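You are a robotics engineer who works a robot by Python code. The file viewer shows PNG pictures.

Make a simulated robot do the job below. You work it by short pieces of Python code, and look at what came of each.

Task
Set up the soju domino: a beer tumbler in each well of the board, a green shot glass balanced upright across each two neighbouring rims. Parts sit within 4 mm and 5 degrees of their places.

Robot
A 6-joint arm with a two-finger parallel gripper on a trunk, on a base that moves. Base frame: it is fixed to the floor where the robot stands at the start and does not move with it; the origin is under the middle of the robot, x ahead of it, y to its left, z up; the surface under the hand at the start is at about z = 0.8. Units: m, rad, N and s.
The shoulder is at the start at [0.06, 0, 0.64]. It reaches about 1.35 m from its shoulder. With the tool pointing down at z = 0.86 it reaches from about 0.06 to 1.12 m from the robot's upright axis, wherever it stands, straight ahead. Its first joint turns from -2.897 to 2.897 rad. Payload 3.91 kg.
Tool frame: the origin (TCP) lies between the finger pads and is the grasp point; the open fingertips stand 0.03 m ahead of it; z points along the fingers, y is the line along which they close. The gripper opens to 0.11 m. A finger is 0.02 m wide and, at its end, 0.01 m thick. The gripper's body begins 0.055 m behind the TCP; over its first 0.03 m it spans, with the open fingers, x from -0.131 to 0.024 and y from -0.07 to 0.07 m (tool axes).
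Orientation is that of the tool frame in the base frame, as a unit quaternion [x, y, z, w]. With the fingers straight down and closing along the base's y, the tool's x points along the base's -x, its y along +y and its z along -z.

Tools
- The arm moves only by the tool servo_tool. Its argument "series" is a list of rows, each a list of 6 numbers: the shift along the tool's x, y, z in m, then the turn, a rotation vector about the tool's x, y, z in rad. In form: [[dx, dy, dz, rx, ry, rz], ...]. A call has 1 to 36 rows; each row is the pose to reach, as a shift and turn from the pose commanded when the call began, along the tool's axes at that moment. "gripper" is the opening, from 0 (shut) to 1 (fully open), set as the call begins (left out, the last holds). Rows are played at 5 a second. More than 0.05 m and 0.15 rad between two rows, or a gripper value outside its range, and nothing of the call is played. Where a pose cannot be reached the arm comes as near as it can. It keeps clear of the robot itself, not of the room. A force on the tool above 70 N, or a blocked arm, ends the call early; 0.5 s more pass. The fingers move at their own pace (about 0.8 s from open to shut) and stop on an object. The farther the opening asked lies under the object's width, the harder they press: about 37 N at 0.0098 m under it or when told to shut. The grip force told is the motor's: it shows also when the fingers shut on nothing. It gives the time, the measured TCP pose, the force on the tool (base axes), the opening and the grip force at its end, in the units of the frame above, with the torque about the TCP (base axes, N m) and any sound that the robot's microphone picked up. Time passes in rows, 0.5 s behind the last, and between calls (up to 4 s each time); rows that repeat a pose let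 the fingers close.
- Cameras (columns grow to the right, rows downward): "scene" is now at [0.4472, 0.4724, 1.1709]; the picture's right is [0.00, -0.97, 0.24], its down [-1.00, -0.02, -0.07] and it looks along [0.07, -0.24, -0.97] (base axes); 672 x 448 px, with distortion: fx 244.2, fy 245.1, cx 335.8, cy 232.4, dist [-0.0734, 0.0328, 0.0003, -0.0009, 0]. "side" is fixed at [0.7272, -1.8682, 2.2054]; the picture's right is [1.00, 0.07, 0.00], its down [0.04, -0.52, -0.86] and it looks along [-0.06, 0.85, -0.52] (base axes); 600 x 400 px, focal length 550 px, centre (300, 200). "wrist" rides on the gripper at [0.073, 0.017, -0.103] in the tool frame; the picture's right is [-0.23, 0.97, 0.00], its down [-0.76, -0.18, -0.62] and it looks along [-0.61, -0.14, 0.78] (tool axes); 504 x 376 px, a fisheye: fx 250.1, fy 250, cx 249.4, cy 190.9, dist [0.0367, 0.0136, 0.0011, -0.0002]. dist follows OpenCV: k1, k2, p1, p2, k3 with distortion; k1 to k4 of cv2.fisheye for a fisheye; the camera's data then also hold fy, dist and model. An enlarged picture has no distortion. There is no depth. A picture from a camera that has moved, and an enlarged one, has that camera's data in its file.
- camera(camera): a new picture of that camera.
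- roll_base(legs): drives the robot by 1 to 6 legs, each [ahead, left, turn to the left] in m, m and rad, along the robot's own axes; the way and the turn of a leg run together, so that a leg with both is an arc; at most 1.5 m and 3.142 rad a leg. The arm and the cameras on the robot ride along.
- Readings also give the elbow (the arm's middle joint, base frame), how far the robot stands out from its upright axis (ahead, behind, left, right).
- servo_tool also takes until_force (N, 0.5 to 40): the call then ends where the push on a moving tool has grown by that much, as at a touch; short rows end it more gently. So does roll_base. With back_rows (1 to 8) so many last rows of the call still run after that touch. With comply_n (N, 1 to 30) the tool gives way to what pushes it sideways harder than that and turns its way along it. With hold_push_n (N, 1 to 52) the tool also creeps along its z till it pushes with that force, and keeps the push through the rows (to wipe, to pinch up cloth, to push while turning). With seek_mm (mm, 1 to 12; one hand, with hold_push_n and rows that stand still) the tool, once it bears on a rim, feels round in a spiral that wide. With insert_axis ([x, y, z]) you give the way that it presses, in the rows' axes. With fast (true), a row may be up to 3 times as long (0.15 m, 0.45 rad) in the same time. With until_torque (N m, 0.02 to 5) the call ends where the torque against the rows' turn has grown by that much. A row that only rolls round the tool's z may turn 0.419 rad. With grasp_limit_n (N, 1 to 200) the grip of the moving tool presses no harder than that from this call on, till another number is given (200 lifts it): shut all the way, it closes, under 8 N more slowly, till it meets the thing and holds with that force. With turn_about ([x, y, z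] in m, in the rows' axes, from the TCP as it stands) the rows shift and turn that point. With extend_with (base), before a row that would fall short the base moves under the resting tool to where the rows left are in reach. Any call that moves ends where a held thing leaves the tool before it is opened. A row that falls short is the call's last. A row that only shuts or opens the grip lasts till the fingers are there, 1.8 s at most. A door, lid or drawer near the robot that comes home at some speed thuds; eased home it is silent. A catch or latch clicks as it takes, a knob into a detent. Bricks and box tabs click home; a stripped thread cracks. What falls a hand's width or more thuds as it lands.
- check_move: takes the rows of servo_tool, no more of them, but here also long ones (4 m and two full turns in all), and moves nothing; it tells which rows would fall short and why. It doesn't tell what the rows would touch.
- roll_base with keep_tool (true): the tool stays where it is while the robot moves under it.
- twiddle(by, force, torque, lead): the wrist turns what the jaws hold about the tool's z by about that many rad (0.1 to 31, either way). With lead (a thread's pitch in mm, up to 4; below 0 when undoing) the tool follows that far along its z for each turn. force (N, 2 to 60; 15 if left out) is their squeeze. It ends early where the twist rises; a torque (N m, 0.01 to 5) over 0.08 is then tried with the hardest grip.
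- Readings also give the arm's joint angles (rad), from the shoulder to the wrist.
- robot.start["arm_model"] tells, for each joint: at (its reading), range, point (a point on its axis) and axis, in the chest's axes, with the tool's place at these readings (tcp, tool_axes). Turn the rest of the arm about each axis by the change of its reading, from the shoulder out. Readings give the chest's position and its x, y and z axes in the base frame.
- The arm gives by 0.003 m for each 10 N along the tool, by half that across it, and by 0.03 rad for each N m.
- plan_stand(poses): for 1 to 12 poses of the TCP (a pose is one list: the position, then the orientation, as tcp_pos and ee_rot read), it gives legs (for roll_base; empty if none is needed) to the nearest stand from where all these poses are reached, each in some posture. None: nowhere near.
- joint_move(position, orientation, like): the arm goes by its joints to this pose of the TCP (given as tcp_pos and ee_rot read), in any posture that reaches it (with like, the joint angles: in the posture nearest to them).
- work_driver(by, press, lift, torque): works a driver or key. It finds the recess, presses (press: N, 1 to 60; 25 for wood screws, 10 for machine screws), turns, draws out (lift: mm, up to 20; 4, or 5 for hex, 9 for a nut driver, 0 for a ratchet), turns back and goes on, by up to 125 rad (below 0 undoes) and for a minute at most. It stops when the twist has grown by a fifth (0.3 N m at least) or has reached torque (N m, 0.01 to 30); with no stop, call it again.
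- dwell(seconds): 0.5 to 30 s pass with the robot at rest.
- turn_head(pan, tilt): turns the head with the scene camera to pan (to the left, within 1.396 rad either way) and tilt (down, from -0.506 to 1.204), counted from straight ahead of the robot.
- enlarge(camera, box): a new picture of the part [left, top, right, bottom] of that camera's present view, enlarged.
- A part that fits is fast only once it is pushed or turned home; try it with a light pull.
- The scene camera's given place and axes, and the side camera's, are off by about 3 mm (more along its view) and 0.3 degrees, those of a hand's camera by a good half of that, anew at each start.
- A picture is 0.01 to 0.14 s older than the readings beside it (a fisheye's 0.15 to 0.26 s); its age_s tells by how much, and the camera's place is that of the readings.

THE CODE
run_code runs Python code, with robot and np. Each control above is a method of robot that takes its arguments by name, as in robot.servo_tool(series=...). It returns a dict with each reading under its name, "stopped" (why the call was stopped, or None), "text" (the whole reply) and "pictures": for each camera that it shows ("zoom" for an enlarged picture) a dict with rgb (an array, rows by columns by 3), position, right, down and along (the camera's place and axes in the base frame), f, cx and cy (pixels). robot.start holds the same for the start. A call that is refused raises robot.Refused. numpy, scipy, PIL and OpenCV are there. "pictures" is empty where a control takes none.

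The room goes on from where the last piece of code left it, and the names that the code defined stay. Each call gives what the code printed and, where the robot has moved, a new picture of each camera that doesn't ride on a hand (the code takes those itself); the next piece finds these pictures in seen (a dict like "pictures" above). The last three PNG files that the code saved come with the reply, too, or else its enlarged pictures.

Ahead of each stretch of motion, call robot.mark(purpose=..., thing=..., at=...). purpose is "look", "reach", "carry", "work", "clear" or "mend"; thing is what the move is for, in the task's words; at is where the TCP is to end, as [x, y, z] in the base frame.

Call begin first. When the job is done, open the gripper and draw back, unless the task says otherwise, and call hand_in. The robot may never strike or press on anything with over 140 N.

Request:
begin()

```text
The code runs in /workdir/runs/start0.
time: 0.0
tcp_pos: [0.3317, 0.4927, 1.1259]
ee_rot: [0.001, 1.0, -0.001, 0.0]
wrist_force: [0.0, -0.3, 0.8]
torque: [-0.03, 0.03, -0.01]
finger_gap: 0.1104
grip_force: 0.0
joint angles: [-1.07, -0.044, 0.0, 1.518, 0.0, 1.667, 1.07]
elbow: [0.0698, 0.0179, 1.2337]
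robot x, y, heading: [-0.0029, -0.0012, -0.002]
stands out: [0.464, 0.305, 0.564, 0.305]
chest position: [0.0615, 0.0002, 0.6394]
chest axes: [[1.0, 0.0, -0.0018], [0.0, 1.0, -0.0016], [0.0018, 0.0016, 1.0]]
head pan, tilt: [-0.243, -0.07]
at 0 s; pictures: scene, side
```

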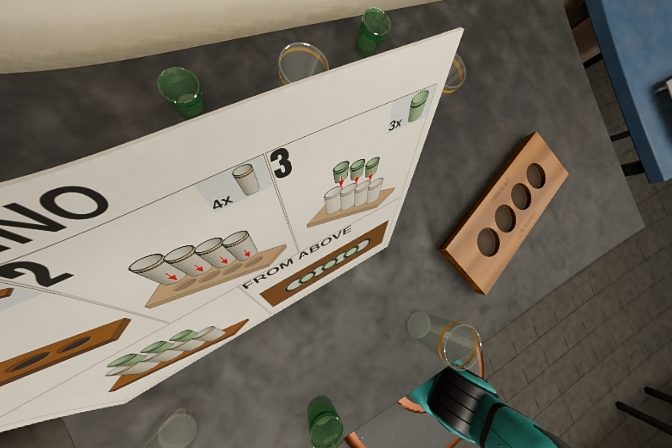

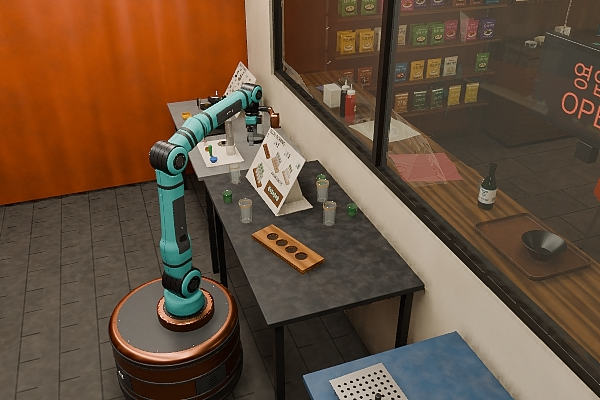

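```python
import cv2, json
from PIL import Image
print(robot.start.keys())
print(robot.start['text'])
print(robot.start['arm_model'])
for k,v in robot.start['pictures'].items():
    print(k, {a:(b if a!='rgb' else b.shape) for a,b in v.items()})
w=robot.camera(camera='wrist')
print(w['text'])
for k,v in w['pictures'].items():
    print(k, {a:(b if a!='rgb' else b.shape) for a,b in v.items()})
Image.fromarray(w['pictures']['wrist']['rgb']).save('w.png')
z=robot.enlarge(camera='side', box=[200,110,380,290])
print(z['text'])
for k,v in z['pictures'].items():
    print(k, {a:(b if a!='rgb' else b.shape) for a,b in v.items()})
Image.fromarray(z['pictures']['zoom']['rgb']).save('z.png')
```

```text
dict_keys(['stopped', 'text', 'time', 'tcp_pos', 'ee_rot', 'wrist_force', 'torque', 'finger_gap', 'grip_force', 'joint angles', 'elbow', 'robot x, y, heading', 'stands out', 'chest position', 'chest axes', 'head pan, tilt', 'pictures', 'arm_model'])
time: 0.0
tcp_pos: [0.3317, 0.4927, 1.1259]
ee_rot: [0.001, 1.0, -0.001, 0.0]
wrist_force: [0.0, -0.3, 0.8]
torque: [-0.03, 0.03, -0.01]
finger_gap: 0.1104
grip_force: 0.0
joint angles: [-1.07, -0.044, 0.0, 1.518, 0.0, 1.667, 1.07]
elbow: [0.0698, 0.0179, 1.2337]
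robot x, y, heading: [-0.0029, -0.0012, -0.002]
stands out: [0.464, 0.305, 0.564, 0.305]
chest position: [0.0615, 0.0002, 0.6394]
chest axes: [[1.0, 0.0, -0.0018], [0.0, 1.0, -0.0016], [0.0018, 0.0016, 1.0]]
head pan, tilt: [-0.243, -0.07]
{'at': [-1.07058, -0.04398, 0.0, 1.51774, -0.00035, 1.66696, 1.07058], 'range': [[-2.86234, 2.86234], [-1.46608, 2.05949], [0.0, 0.0], [0.03491, 2.56563], [-2.86234, 2.86234], [-2.00713, 2.00713], [-3.00197, 3.00197]], 'point': [[-0.0009, -0.0008, -0.1494], [-0.0012, -0.001, 0.0006], [-0.0053, -0.0082, 0.1783], [0.0074, 0.0156, 0.5949], [0.0887, 0.1645, 0.6583], [0.2663, 0.4894, 0.6953], [0.2665, 0.4896, 0.6253]], 'axis': [[0.0018, 0.0016, -1.0], [-0.8774, 0.4797, -0.0008], [0.0, 0.0, 0.0], [-0.8774, 0.4797, -0.0008], [0.4772, 0.8731, 0.0993], [-0.8774, 0.4797, -0.0013], [0.0027, 0.0023, -1.0]], 'slides': [False, False, False, False, False, False, False], 'tcp': [0.2668, 0.4899, 0.4903], 'tool_axes': [[-1.0, 0.0001, -0.0027], [0.0001, 1.0, 0.0023], [0.0027, 0.0023, -1.0]]}
scene {'position': array([0.4472, 0.4724, 1.1709]), 'right': array([ 1.000e-04, -9.706e-01,  2.408e-01]), 'down': array([-0.9976, -0.0167, -0.0669]), 'along': array([ 0.069 , -0.2402, -0.9683]), 'f': 244.2, 'cx': 335.8, 'cy': 232.4, 'fy': 245.1, 'dist': array([-0.0734,  0.0328,  0.0003, -0.0009,  0.    ]), 'model': 'radial', 'age_s': 0.111, 'rgb': (448, 672, 3)}
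wrist {'position': array([0.2566, 0.5116, 1.2293]), 'right': array([ 0.2272,  0.9738, -0.0025]), 'down': array([ 0.7621, -0.1762,  0.623 ]), 'along': array([ 0.6062, -0.1435, -0.7822]), 'f': 250.1, 'cx': 249.4, 'cy': 190.9, 'fy': 250.0, 'dist': array([ 0.0367,  0.0136,  0.0011, -0.0002]), 'model': 'fisheye', 'age_s': 0.208, 'rgb': (376, 504, 3)}
side {'position': array([ 0.7272, -1.8682,  2.2054]), 'right': array([0.9972, 0.0746, 0.    ]), 'down': array([ 0.0387, -0.5168, -0.8552]), 'along': array([-0.0638,  0.8529, -0.5182]), 'f': 549.5, 'cx': 300.0, 'cy': 200.0, 'age_s': 0.12, 'rgb': (400, 600, 3)}
taken
wrist {'position': array([0.2566, 0.5116, 1.2293]), 'right': array([ 0.2272,  0.9738, -0.0025]), 'down': array([ 0.7621, -0.1762,  0.623 ]), 'along': array([ 0.6062, -0.1435, -0.7822]), 'f': 250.1, 'cx': 249.4, 'cy': 190.9, 'fy': 250.0, 'dist': array([ 0.0367,  0.0136,  0.0011, -0.0002]), 'model': 'fisheye', 'age_s': 0.208, 'rgb': (376, 504, 3)}
2.22 times; it has an f, cx and cy of its own
zoom {'position': array([ 0.7272, -1.8682,  2.2054]), 'right': array([0.9972, 0.0746, 0.    ]), 'down': array([ 0.0387, -0.5168, -0.8552]), 'along': array([-0.0638,  0.8529, -0.5182]), 'f': 1221.1, 'cx': 322.2, 'cy': 200.0, 'age_s': 0.12, 'rgb': (400, 600, 3)}
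at 0 s; pictures: w.png, z.png
```

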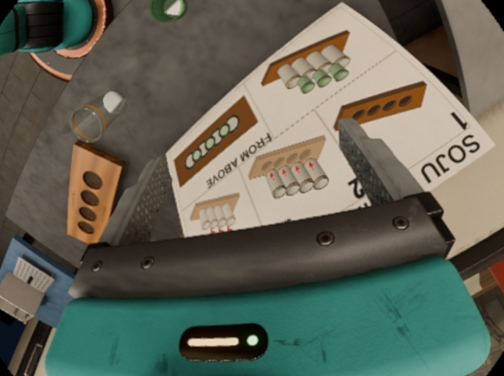

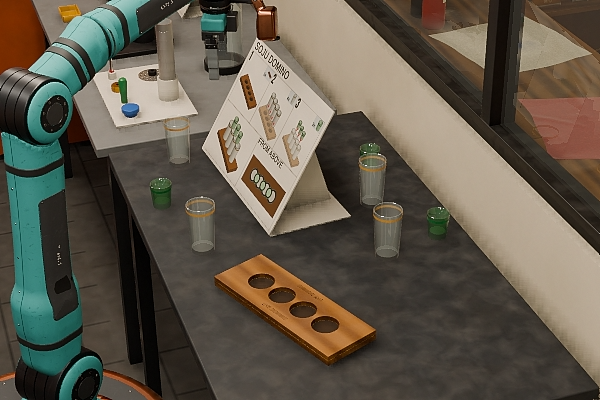

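```python
def zoom(cam, box, name=None):
    z=robot.enlarge(camera=cam, box=box)
    p=z['pictures']['zoom']
    if name: Image.fromarray(p['rgb']).save(name)
    return p
a=zoom('side',[200,60,320,160],'a.png')
b=zoom('scene',[0,130,450,430],'b.png')
c=zoom('side',[240,120,320,220],'c.png')
print({k:v for k,v in b.items() if k!='rgb'})
```

```text
{'position': array([0.4472, 0.4724, 1.1709]), 'right': array([ 1.000e-04, -9.706e-01,  2.408e-01]), 'down': array([-0.9976, -0.0167, -0.0669]), 'along': array([ 0.069 , -0.2402, -0.9683]), 'f': 353.0, 'cx': 495.7, 'cy': 151.4, 'age_s': 0.111}
at 0 s; pictures: a.png, b.png, c.png
```

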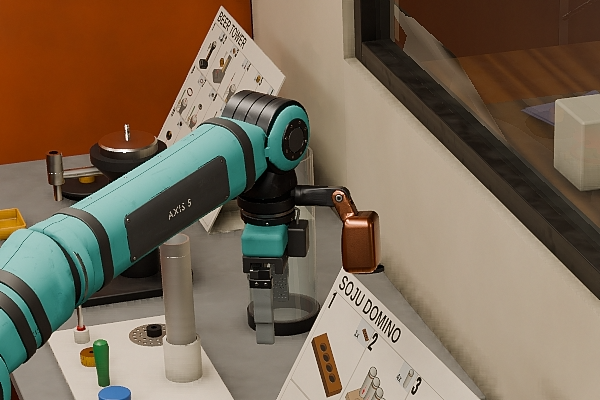

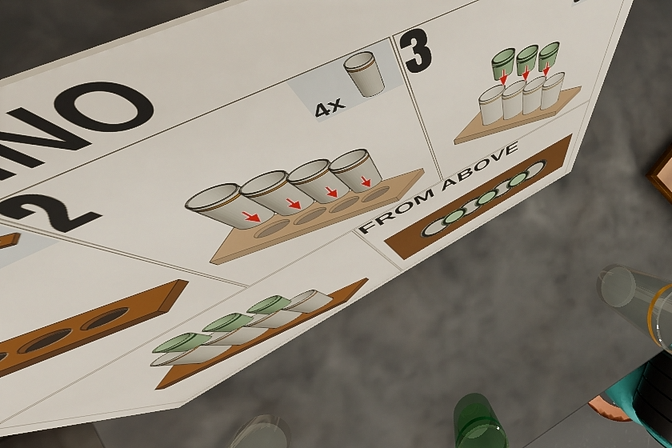

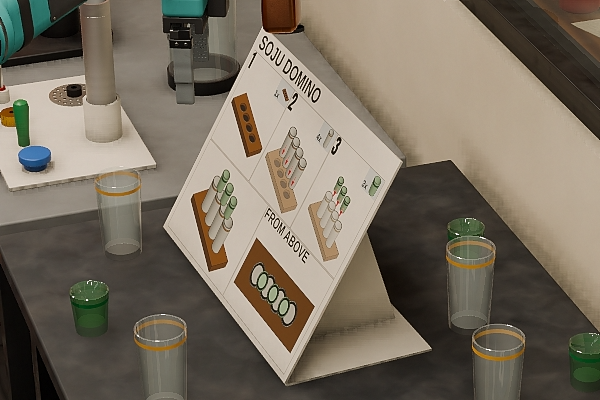

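```python
from scipy.spatial.transform import Rotation as R
from scipy.optimize import least_squares
def camR(c): return np.array([c['right'],c['down'],c['along']])
def proj(c,P):
    P=np.atleast_2d(P).astype(float)
    q=(P-c['position'])@camR(c).T
    fx=c['f']; fy=c.get('fy',fx)
    x=q[:,0]/q[:,2]; y=q[:,1]/q[:,2]
    m=c.get('model')
    if m=='radial':
        k1,k2,p1,p2,k3=c['dist']; r2=x*x+y*y
        d=1+k1*r2+k2*r2**2+k3*r2**3
        x,y=x*d+2*p1*x*y+p2*(r2+2*x*x), y*d+p1*(r2+2*y*y)+2*p2*x*y
    elif m=='fisheye':
        k=c['dist']; r=np.hypot(q[:,0],q[:,1]); th=np.arctan2(r,q[:,2])
        td=th*(1+k[0]*th**2+k[1]*th**4+k[2]*th**6+k[3]*th**8)
        x=td*q[:,0]/np.maximum(r,1e-12); y=td*q[:,1]/np.maximum(r,1e-12)
    return np.stack([fx*x+c['cx'],fy*y+c['cy']],1)
def ray(c,uv):
    fx=c['f']; fy=c.get('fy',fx); m=c.get('model')
    K=np.array([[fx,0,c['cx']],[0,fy,c['cy']],[0,0,1.]])
    p=np.array(uv,float).reshape(1,1,2)
    if m=='radial': n=cv2.undistortPointsIter(p,K,np.array(c['dist']),None,None,(3,100,1e-9)).ravel()
    elif m=='fisheye': n=cv2.fisheye.undistortPoints(p,K,np.array(c['dist'])).ravel()
    else: n=np.array([(uv[0]-c['cx'])/fx,(uv[1]-c['cy'])/fy])
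    d=camR(c).T@np.array([n[0],n[1],1.]); return d/np.linalg.norm(d)
def onz(c,uv,z):
    d=ray(c,uv); return c['position']+d*(z-c['position'][2])/d[2]
def tri(obs):
    A=np.zeros((3,3)); b=np.zeros(3)
    for c,uv in obs:
        d=ray(c,uv); M=np.eye(3)-np.outer(d,d); A+=M; b+=M@c['position']
    P=np.linalg.solve(A,b)
    return P,[float(np.linalg.norm(np.cross(P-c['position'],ray(c,uv)))) for c,uv in obs]
np.set_printoptions(precision=4,suppress=True,linewidth=160)
S0=robot.start['pictures']['scene']; D0=robot.start['pictures']['side']; W0=robot.start['pictures']['wrist']
Z=z['pictures']['zoom']
print('T1 rim',tri([(S0,(460,346)),(Z,(200,204))]))
print('T1 base',tri([(S0,(418,323)),(Z,(203,246))]))
print('T2 rim',tri([(S0,(303,65)),(Z,(372,158))]))
print('T3 rim',tri([(S0,(446,72)),(Z,(388,209))]))
print('G1 rim',tri([(S0,(326,432)),(Z,(160,183))]))
print('G2 rim',tri([(S0,(179,85)),(Z,(370,148))]))
print('G3 rim',tri([(S0,(376,22)),(Z,(438,212))]))
print('T4 base',tri([(S0,(178,428)),(Z,(179,158))]))
for a_,b_ in [((488,242),(261,281)),((505,218),(282,295)),((521,196),(303,310)),((536,176),(325,325))]:
    print('well',tri([(S0,a_),(Z,b_)]))
print('card top R',tri([(S0,(464,28)),(Z,(336,112))]))
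print('card bot R',tri([(S0,(385,278)),(Z,(271,235))]))
print('card bot L',tri([(S0,(127,402)),(Z,(202,148))]))
print('card top L',tri([(W0,(495,146)),(Z,(257,35))]))
a=zoom('side',[240,215,340,282],'a.png')
b=zoom('scene',[400,120,640,300],'b.png')
c=zoom('scene',[390,300,510,380],'c.png')
```

```text
T1 rim (array([0.3204, 0.2398, 0.903 ]), [0.0017915616196072998, 0.001791561619607222])
T1 base (array([0.3216, 0.2376, 0.802 ]), [0.0015221450220189766, 0.0015221450220190072])
T2 rim (array([0.661 , 0.4469, 0.9089]), [0.0017875604972213193, 0.0017875604972213141])
T3 rim (array([0.6995, 0.2457, 0.9029]), [0.004203086000646189, 0.004203086000646119])
G1 rim (array([0.2032, 0.4058, 0.8492]), [0.0030437391687955246, 0.003043739168795684])
G2 rim (array([0.652 , 0.5956, 0.852 ]), [0.0014669992604192752, 0.0014669992604191971])
G3 rim (array([0.8055, 0.3277, 0.8507]), [0.002525340663834062, 0.002525340663834112])
T4 base (array([0.2093, 0.5961, 0.8057]), [0.003401546510388261, 0.0034015465103881316])
well (array([0.4592, 0.0992, 0.8174]), [0.0005421900145034397, 0.0005421900145032286])
well (array([0.505 , 0.0555, 0.8171]), [0.00010015375675919959, 0.00010015375675929856])
well (array([0.5499, 0.0107, 0.8164]), [5.070476556540252e-05, 5.0704765565771266e-05])
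well (array([ 0.5944, -0.0335,  0.8163]), [0.0008086993588476515, 0.0008086993588472383])
card top R (array([0.5862, 0.3631, 1.0596]), [0.0032585018819242693, 0.003258501881924145])
card bot R (array([0.4283, 0.2998, 0.7995]), [0.02774611310341636, 0.02774611310341644])
card bot L (array([0.2524, 0.6547, 0.8037]), [0.0011706583523336247, 0.0011706583523335404])
card top L (array([0.3817, 0.727 , 1.0677]), [0.0003748982009234968, 0.0003748982009237481])
at 0 s; pictures: a.png, b.png, c.png
```

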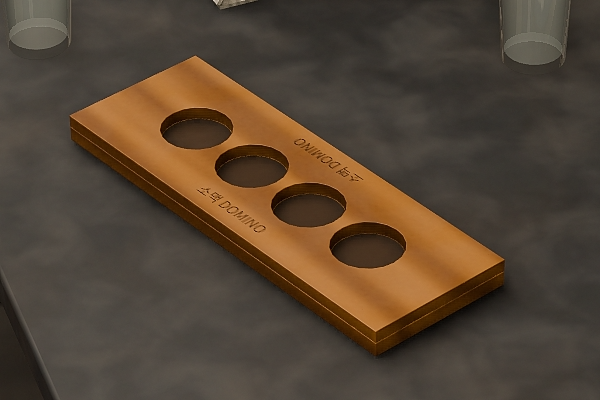

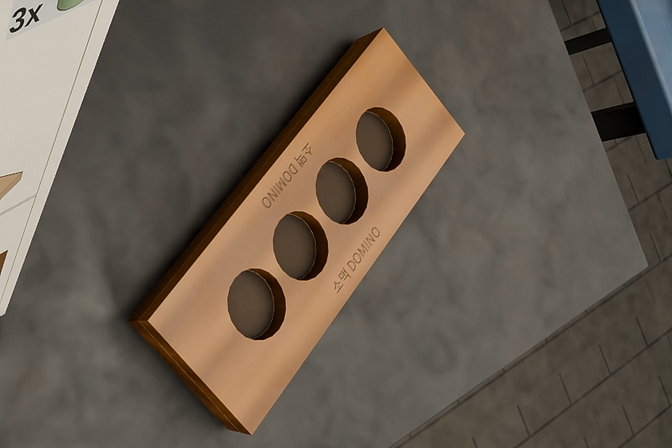

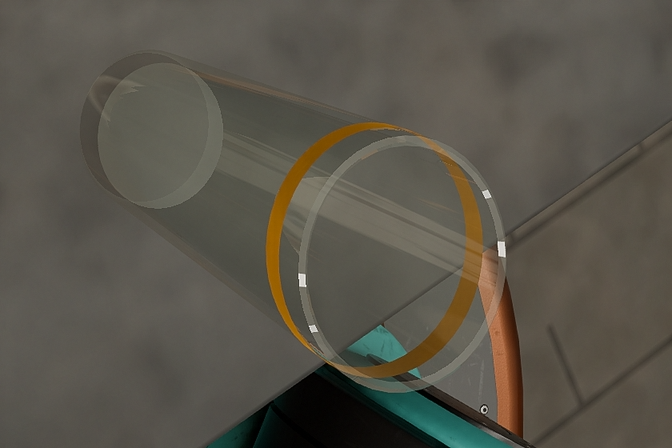

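```python
for n,uv in dict(nl=(268,321),nr=(424,287),fl=(205,178),fr=(318,160)).items(): print(n,onz(D0,uv,0.8))
for uv in [(645,228),(480,347),(565,0),(0,74),(430,3),(65,415)]: print(uv,onz(S0,uv,0.8))
for n,uv in dict(b1=(303,376),b2=(456,331)).items(): print(n,onz(D0,uv,0.8))
print(onz(S0,(650,183),0.8))
# top view from side cam
def topview(c,z,x0=-0.5,x1=1.3,y0=-0.9,y1=1.2,s=400):
    xs=np.arange(x0,x1,1/s); ys=np.arange(y1,y0,-1/s)
    X,Y=np.meshgrid(xs,ys); P=np.stack([X.ravel(),Y.ravel(),np.full(X.size,z)],1)
    uv=proj(c,P).astype(np.float32).reshape(*X.shape,2)
    return cv2.remap(c['rgb'],uv[...,0],uv[...,1],cv2.INTER_LINEAR)
Image.fromarray(topview(D0,0.8)).save('a.png')
b=zoom('side',[130,70,290,200],'b.png')
c=zoom('side',[90,190,400,400],'c.png')
Zarm=b; Zbase=c
```

```text
nl [ 0.5017 -0.4066  0.8   ]
nr [ 1.0871 -0.174   0.8   ]
fl [0.0368 0.6312 0.8   ]
fr [0.6225 0.8842 0.8   ]
(645, 228) [ 0.4974 -0.3873  0.8   ]
(480, 347) [0.2676 0.1066 0.8   ]
(565, 0) [ 1.0217 -0.1685  0.8   ]
(0, 74) [0.6574 0.7966 0.8   ]
(430, 3) [0.928  0.1889 0.8   ]
(65, 415) [0.2492 0.715  0.8   ]
b1 [ 0.6457 -0.6479  0.8   ]
b2 [ 1.172  -0.4068  0.8   ]
[ 0.6087 -0.4173  0.8   ]
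at 0 s; pictures: a.png, b.png, c.png
```

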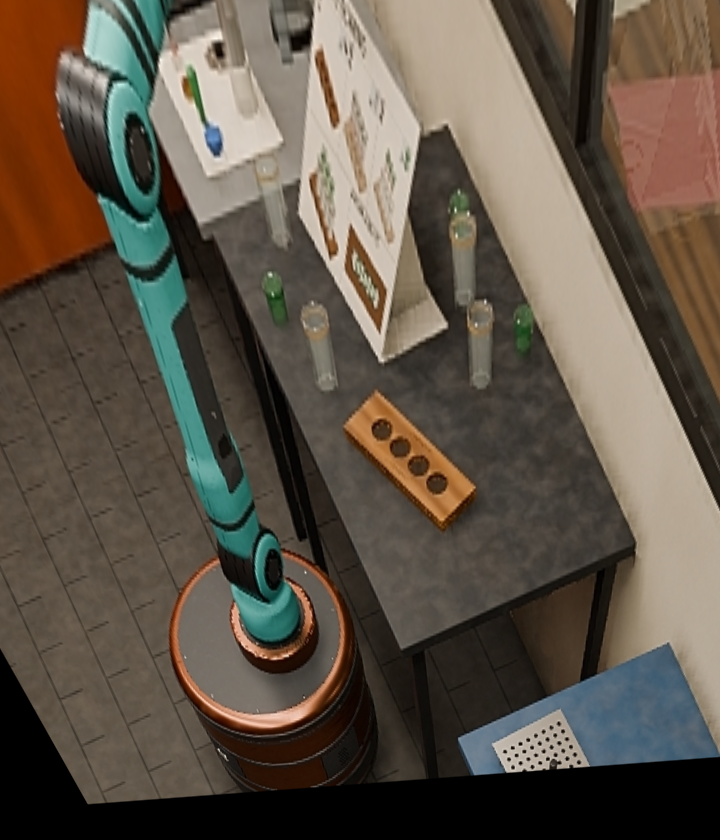

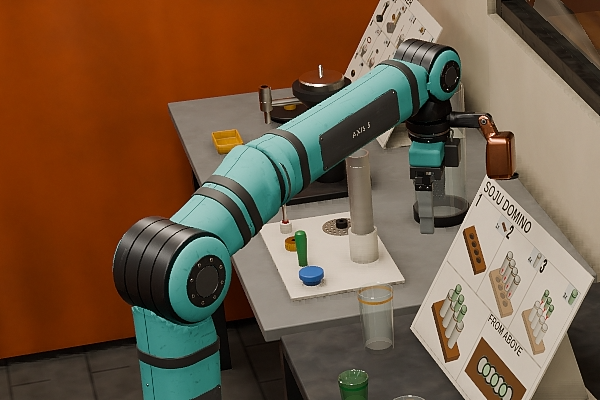

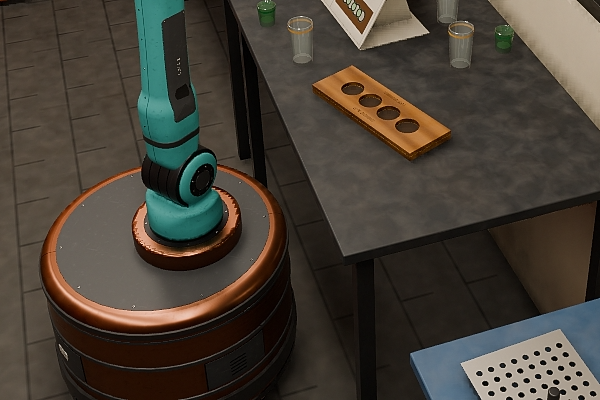

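```python
OBJ=dict(T1=[0.321,0.239],T2=[0.661,0.447],T3=[0.6995,0.2457],T4=[0.209,0.596],G1=[0.203,0.406],G2=[0.652,0.5956],G3=[0.8055,0.3277])
SZ=dict(scene=(672,448),side=(600,400),wrist=(504,376))
def zoom_pts(cam,c,pts,name=None,pad=4,maxz=6):
    uv=proj(c,pts); W,H=SZ[cam]
    l,t=uv.min(0)-pad; r,b=uv.max(0)+pad
    w=max(r-l,(b-t)*W/H,W/maxz); w=min(w,W); h=w*H/W
    cx=np.clip((l+r)/2,w/2,W-w/2); cy=np.clip((t+b)/2,h/2,H-h/2)
    box=[int(round(cx-w/2)),int(round(cy-h/2)),int(round(cx+w/2)),int(round(cy+h/2))]
    return zoom(cam,box,name)
def circ(c,r,z,n=48):
    a=np.linspace(0,2*np.pi,n,endpoint=False)
    return np.stack([c[0]+r*np.cos(a),c[1]+r*np.sin(a),np.full(n,z)],1)
def objpts(k,xy=None,z0=0.8):
    xy=OBJ[k] if xy is None else xy
    if k[0]=='T': return np.vstack([circ(xy,0.025,z0),circ(xy,0.031,z0+0.11)])
    return np.vstack([circ(xy,0.019,z0),circ(xy,0.024,z0+0.053)])
V0={}
for k in OBJ:
    V0[k,'side']=zoom_pts('side',D0,objpts(k))
    V0[k,'scene']=zoom_pts('scene',S0,objpts(k))
def mosaic(ims,name,cols=2):
    h=max(i.shape[0] for i in ims); w=max(i.shape[1] for i in ims)
    rows=(len(ims)+cols-1)//cols
    M=np.zeros((rows*h,cols*w,3),np.uint8)
    for n,i in enumerate(ims): M[(n//cols)*h:(n//cols)*h+i.shape[0],(n%cols)*w:(n%cols)*w+i.shape[1]]=i
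    Image.fromarray(M).save(name)
mosaic([V0[k,'side']['rgb'] for k in ['T1','T2','T3','T4']],'a.png')
mosaic([V0[k,'side']['rgb'] for k in ['G1','G3']]+[V0[k,'scene']['rgb'] for k in ['G1','G3']],'b.png')
mosaic([V0[k,'scene']['rgb'] for k in ['G2','T2','T3','T4']],'c.png')
```

```text
at 0 s; pictures: a.png, b.png, c.png
```

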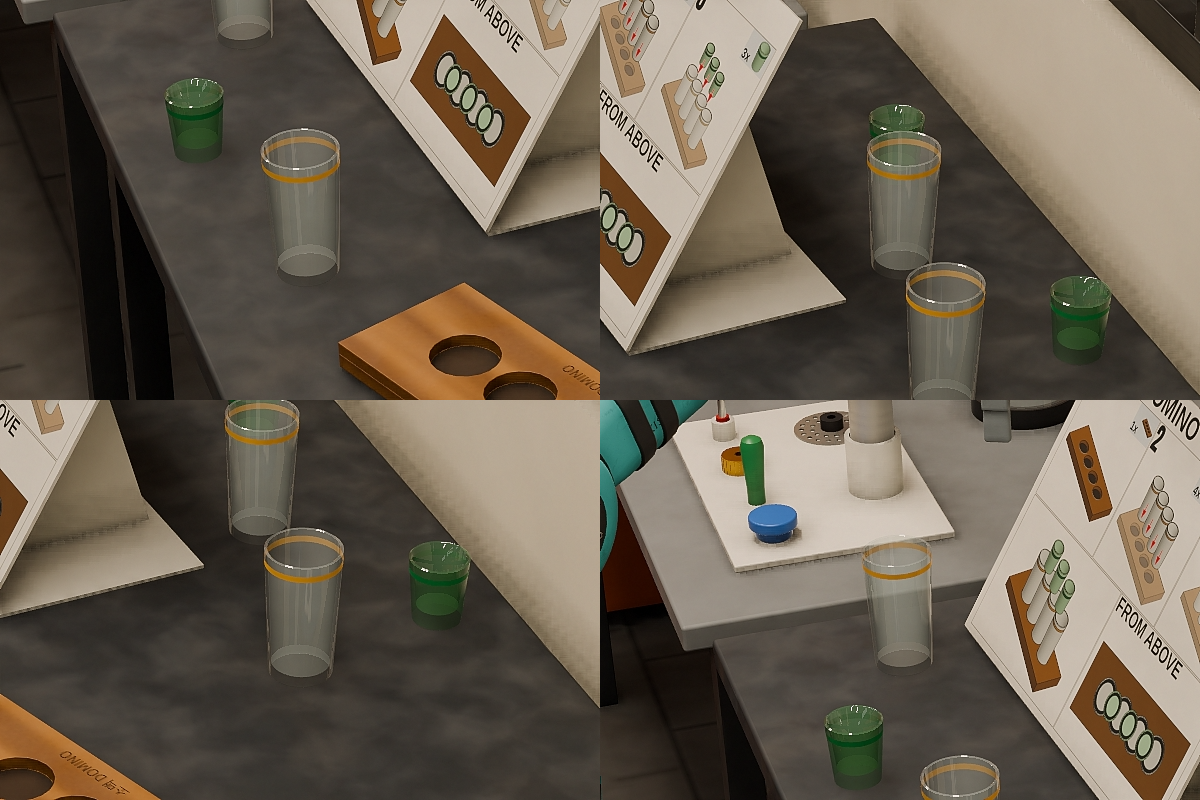

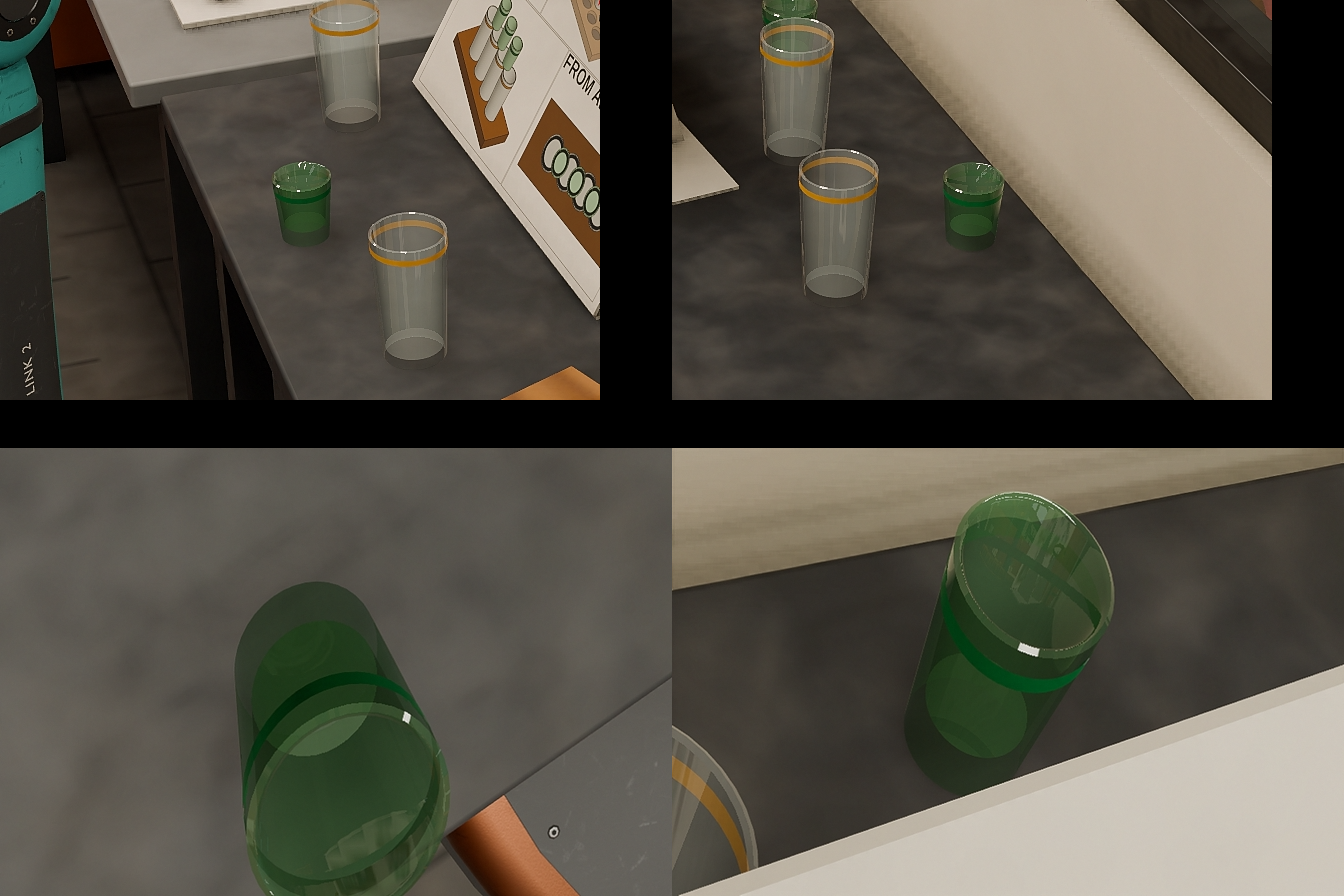

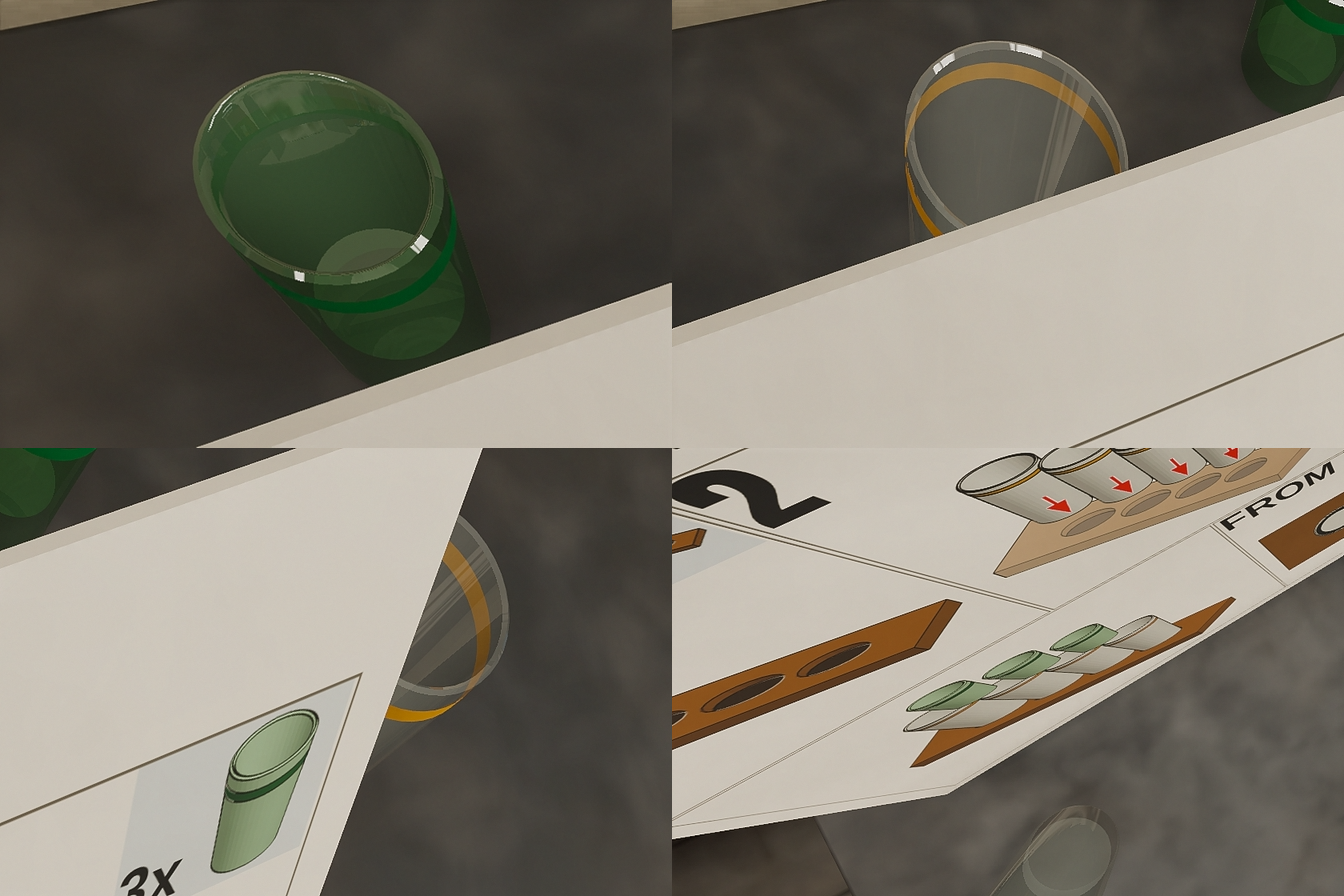

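```python
from scipy.ndimage import map_coordinates, gaussian_filter
WELL=np.array([[0.4592,0.0992],[0.505,0.0555],[0.5499,0.0107],[0.5944,-0.0335]])
V0['B','side']=zoom('side',[240,215,340,282])
V0['B','scene']=zoom('scene',[400,120,640,300])
V0['W01','scene']=zoom_pts('scene',S0,np.vstack([circ(w,0.028,0.817) for w in WELL[:2]]))
V0['W23','scene']=zoom_pts('scene',S0,np.vstack([circ(w,0.028,0.817) for w in WELL[2:]]))
def overlay(c,curves,s=1,col=(255,0,255)):
    im=cv2.resize(c['rgb'],None,fx=s,fy=s,interpolation=cv2.INTER_CUBIC).copy()
    for P in curves:
        uv=proj(c,P) if np.shape(P)[1]==3 else np.array(P)
        for u,v in uv:
            if abs(u)<5000 and abs(v)<5000: cv2.circle(im,(int(round((u+.5)*s-.5)),int(round((v+.5)*s-.5))),1,col,-1)
    return im
def edge_snap(c,P,win=6,feat=None,sign=0,sig=0.8,thr=2.0):
    """P closed 3D curve. returns snapped px; sign: +1 feature grows outward"""
    im=c['rgb'].astype(float); F=im.mean(2) if feat is None else feat(im)
    F=gaussian_filter(F,sig)
    uv=proj(c,P); t=np.roll(uv,-1,0)-np.roll(uv,1,0); n=np.stack([t[:,1],-t[:,0]],1); n/=np.linalg.norm(n,axis=1)[:,None]
    if np.sum(n*(uv-uv.mean(0)))<0: n=-n
    s=np.arange(-win,win+.01,0.25); out=[]; idx=[]
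    for i,(p,nn) in enumerate(zip(uv,n)):
        q=p+s[:,None]*nn
        if q.min()<1 or q[:,0].max()>F.shape[1]-2 or q[:,1].max()>F.shape[0]-2: continue
        g=np.gradient(map_coordinates(F,[q[:,1],q[:,0]],order=1),0.25); g=np.convolve(g,np.ones(5)/5,'same')
        g=np.abs(g) if sign==0 else g*sign
        j=np.argmax(g)
        if g[j]>thr and 1<j<len(s)-2: out.append(q[j]); idx.append(i)
    return np.array(out).reshape(-1,2),np.array(idx,int)
def rays(c,uv):
    uv=np.atleast_2d(uv)
    if c.get('model') is None:
        d=np.c_[(uv[:,0]-c['cx'])/c['f'],(uv[:,1]-c['cy'])/c.get('fy',c['f']),np.ones(len(uv))]@camR(c); return d
    return np.array([ray(c,p) for p in uv])
def onzs(c,uv,z):
    d=rays(c,uv); return c['position']+d*((z-c['position'][2])/d[:,2])[:,None]
def fitc(c,uv,z,r=None):
    P=onzs(c,uv,z)[:,:2]
    f=lambda x: np.linalg.norm(P-x[:2],axis=1)-(x[2] if r is None else r)
    s=least_squares(f,np.r_[P.mean(0),0.025],loss='soft_l1',f_scale=0.0002)
    return s.x,np.median(np.abs(s.fun))
ims=[]
for i,w in enumerate(WELL):
    for key in [('B','side'),('W01' if i<2 else 'W23','scene')]:
        c=V0[key]; x=np.r_[w,0.0265]
        for win in (10,4,3):
            uv,_=edge_snap(c,circ(x[:2],x[2],0.817,72),win,lambda im:im[...,0],+1)
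            x,e=fitc(c,uv,0.817)
        print(i,key,x,e,len(uv))
        if i in(0,3): ims.append(overlay(c,[circ(x[:2],x[2],0.817),circ(x[:2],x[2],0.807)]))
mosaic(ims,'a.png')
Bs,Bc=V0['B','side'],V0['B','scene']
for a_,b_ in [((195,56),(147,320)),((70,116),(250,434)),((377,333),(465,134)),((505,260),(384,27))]:
    print(tri([(Bs,a_),(Bc,b_)]))
mosaic([overlay(V0['T1',c],[objpts('T1')]) for c in('scene','side')]+[overlay(V0['G1',c],[objpts('G1')]) for c in('scene','side')],'b.png')
```

```text
0 ('B', 'side') [0.4594 0.0997 0.0267] 9.371931583384424e-05 72
0 ('W01', 'scene') [0.4596 0.0976 0.0265] 9.818715597731918e-05 72
1 ('B', 'side') [0.5047 0.0556 0.0267] 7.690022800278806e-05 72
1 ('W01', 'scene') [0.5044 0.0542 0.0265] 9.716109786743997e-05 72
2 ('B', 'side') [0.5499 0.0117 0.0267] 0.00011191677193142686 72
2 ('W23', 'scene') [0.5491 0.0108 0.0265] 0.00010401044862402668 72
3 ('B', 'side') [ 0.5952 -0.0324  0.0267] 5.9051511761824826e-05 72
3 ('W23', 'scene') [ 0.5938 -0.0326  0.0264] 9.812806127308844e-05 72
(array([0.4476, 0.193 , 0.8179]), [0.00016002867132047137, 0.00016002867132032818])
(array([0.3648, 0.1083, 0.8167]), [0.0005375387316760514, 0.000537538731675964])
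(array([ 0.6074, -0.1289,  0.8158]), [0.0014431453863414778, 0.0014431453863413266])
(array([ 0.6905, -0.0436,  0.8169]), [0.001499737380158597, 0.0014997373801584485])
at 0 s; pictures: a.png, b.png
```

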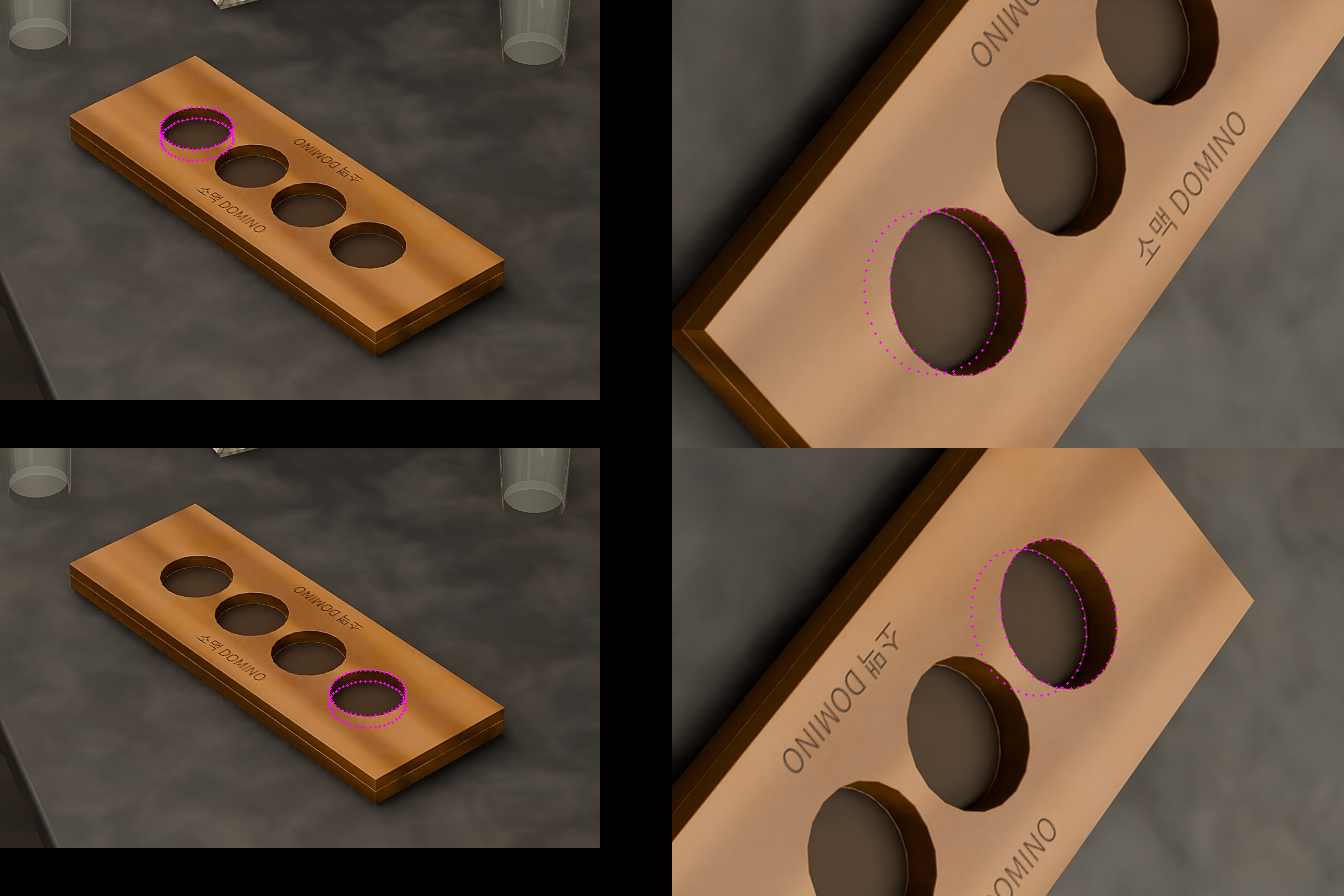

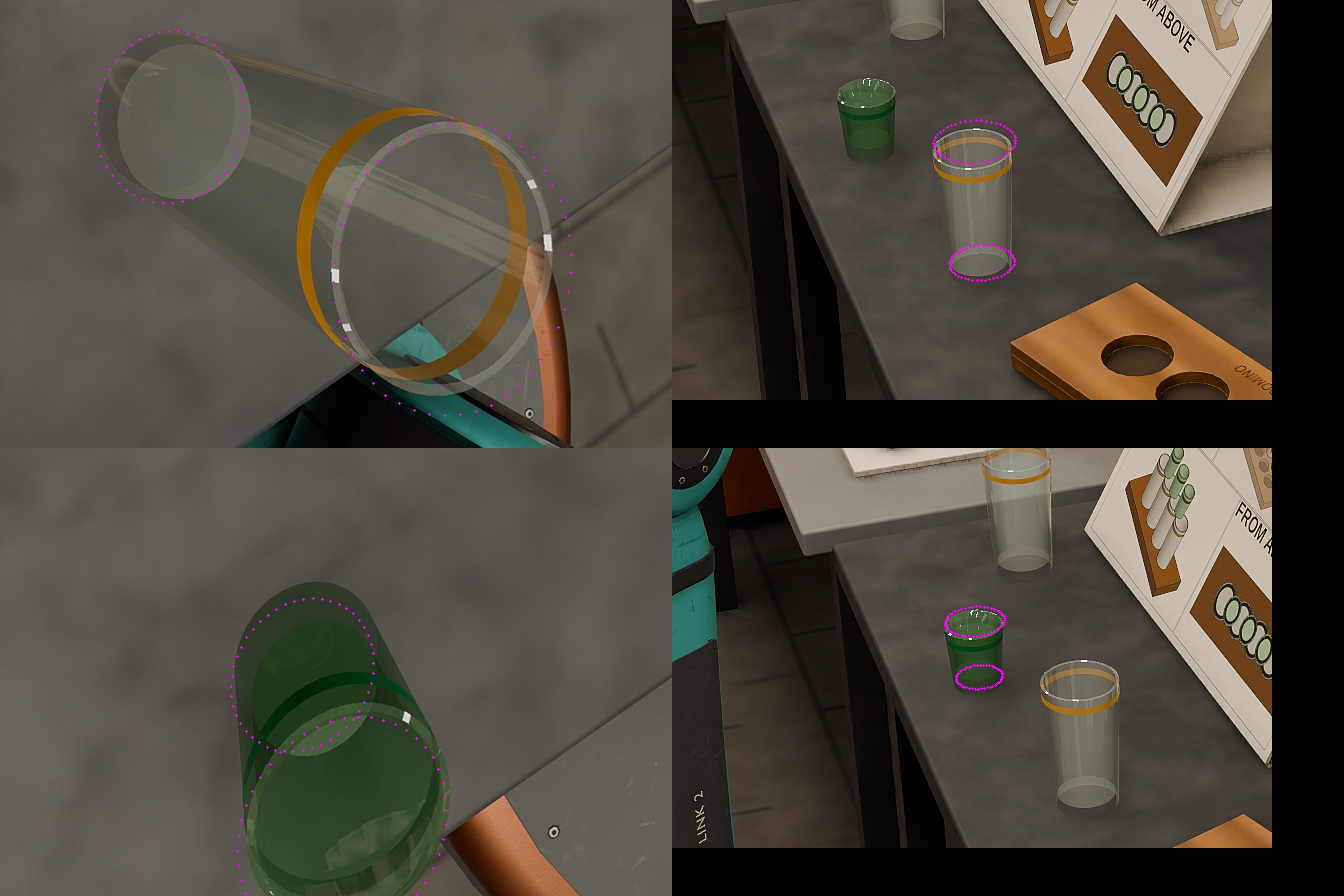

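```python
V0['card','side']=zoom('side',[225,120,360,222])
V0['cardTR','scene']=zoom('scene',[410,0,522,75])
V0['cardBR','scene']=zoom('scene',[330,240,442,315])
V0['cardBL','scene']=zoom('scene',[70,365,182,440])
mosaic([V0['card','side']['rgb'],V0['cardTR','scene']['rgb'],V0['cardBR','scene']['rgb'],V0['cardBL','scene']['rgb']],'a.png')
V0['hand','side']=zoom('side',[200,80,300,147])
Image.fromarray(cv2.resize(V0['hand','side']['rgb'],None,fx=2,fy=2,interpolation=cv2.INTER_CUBIC)).save('b.png')
V0['wall1','side']=zoom('side',[330,270,450,360])
V0['wall2','side']=zoom('side',[250,40,450,220])
V0['wall','scene']=zoom('scene',[440,0,672,150])
V0['fing','wrist']=zoom('wrist',[80,90,440,280])
mosaic([V0['wall1','side']['rgb'],V0['wall2','side']['rgb'],V0['wall','scene']['rgb'],V0['fing','wrist']['rgb']],'c.png')
```

```text
at 0 s; pictures: a.png, b.png, c.png
```

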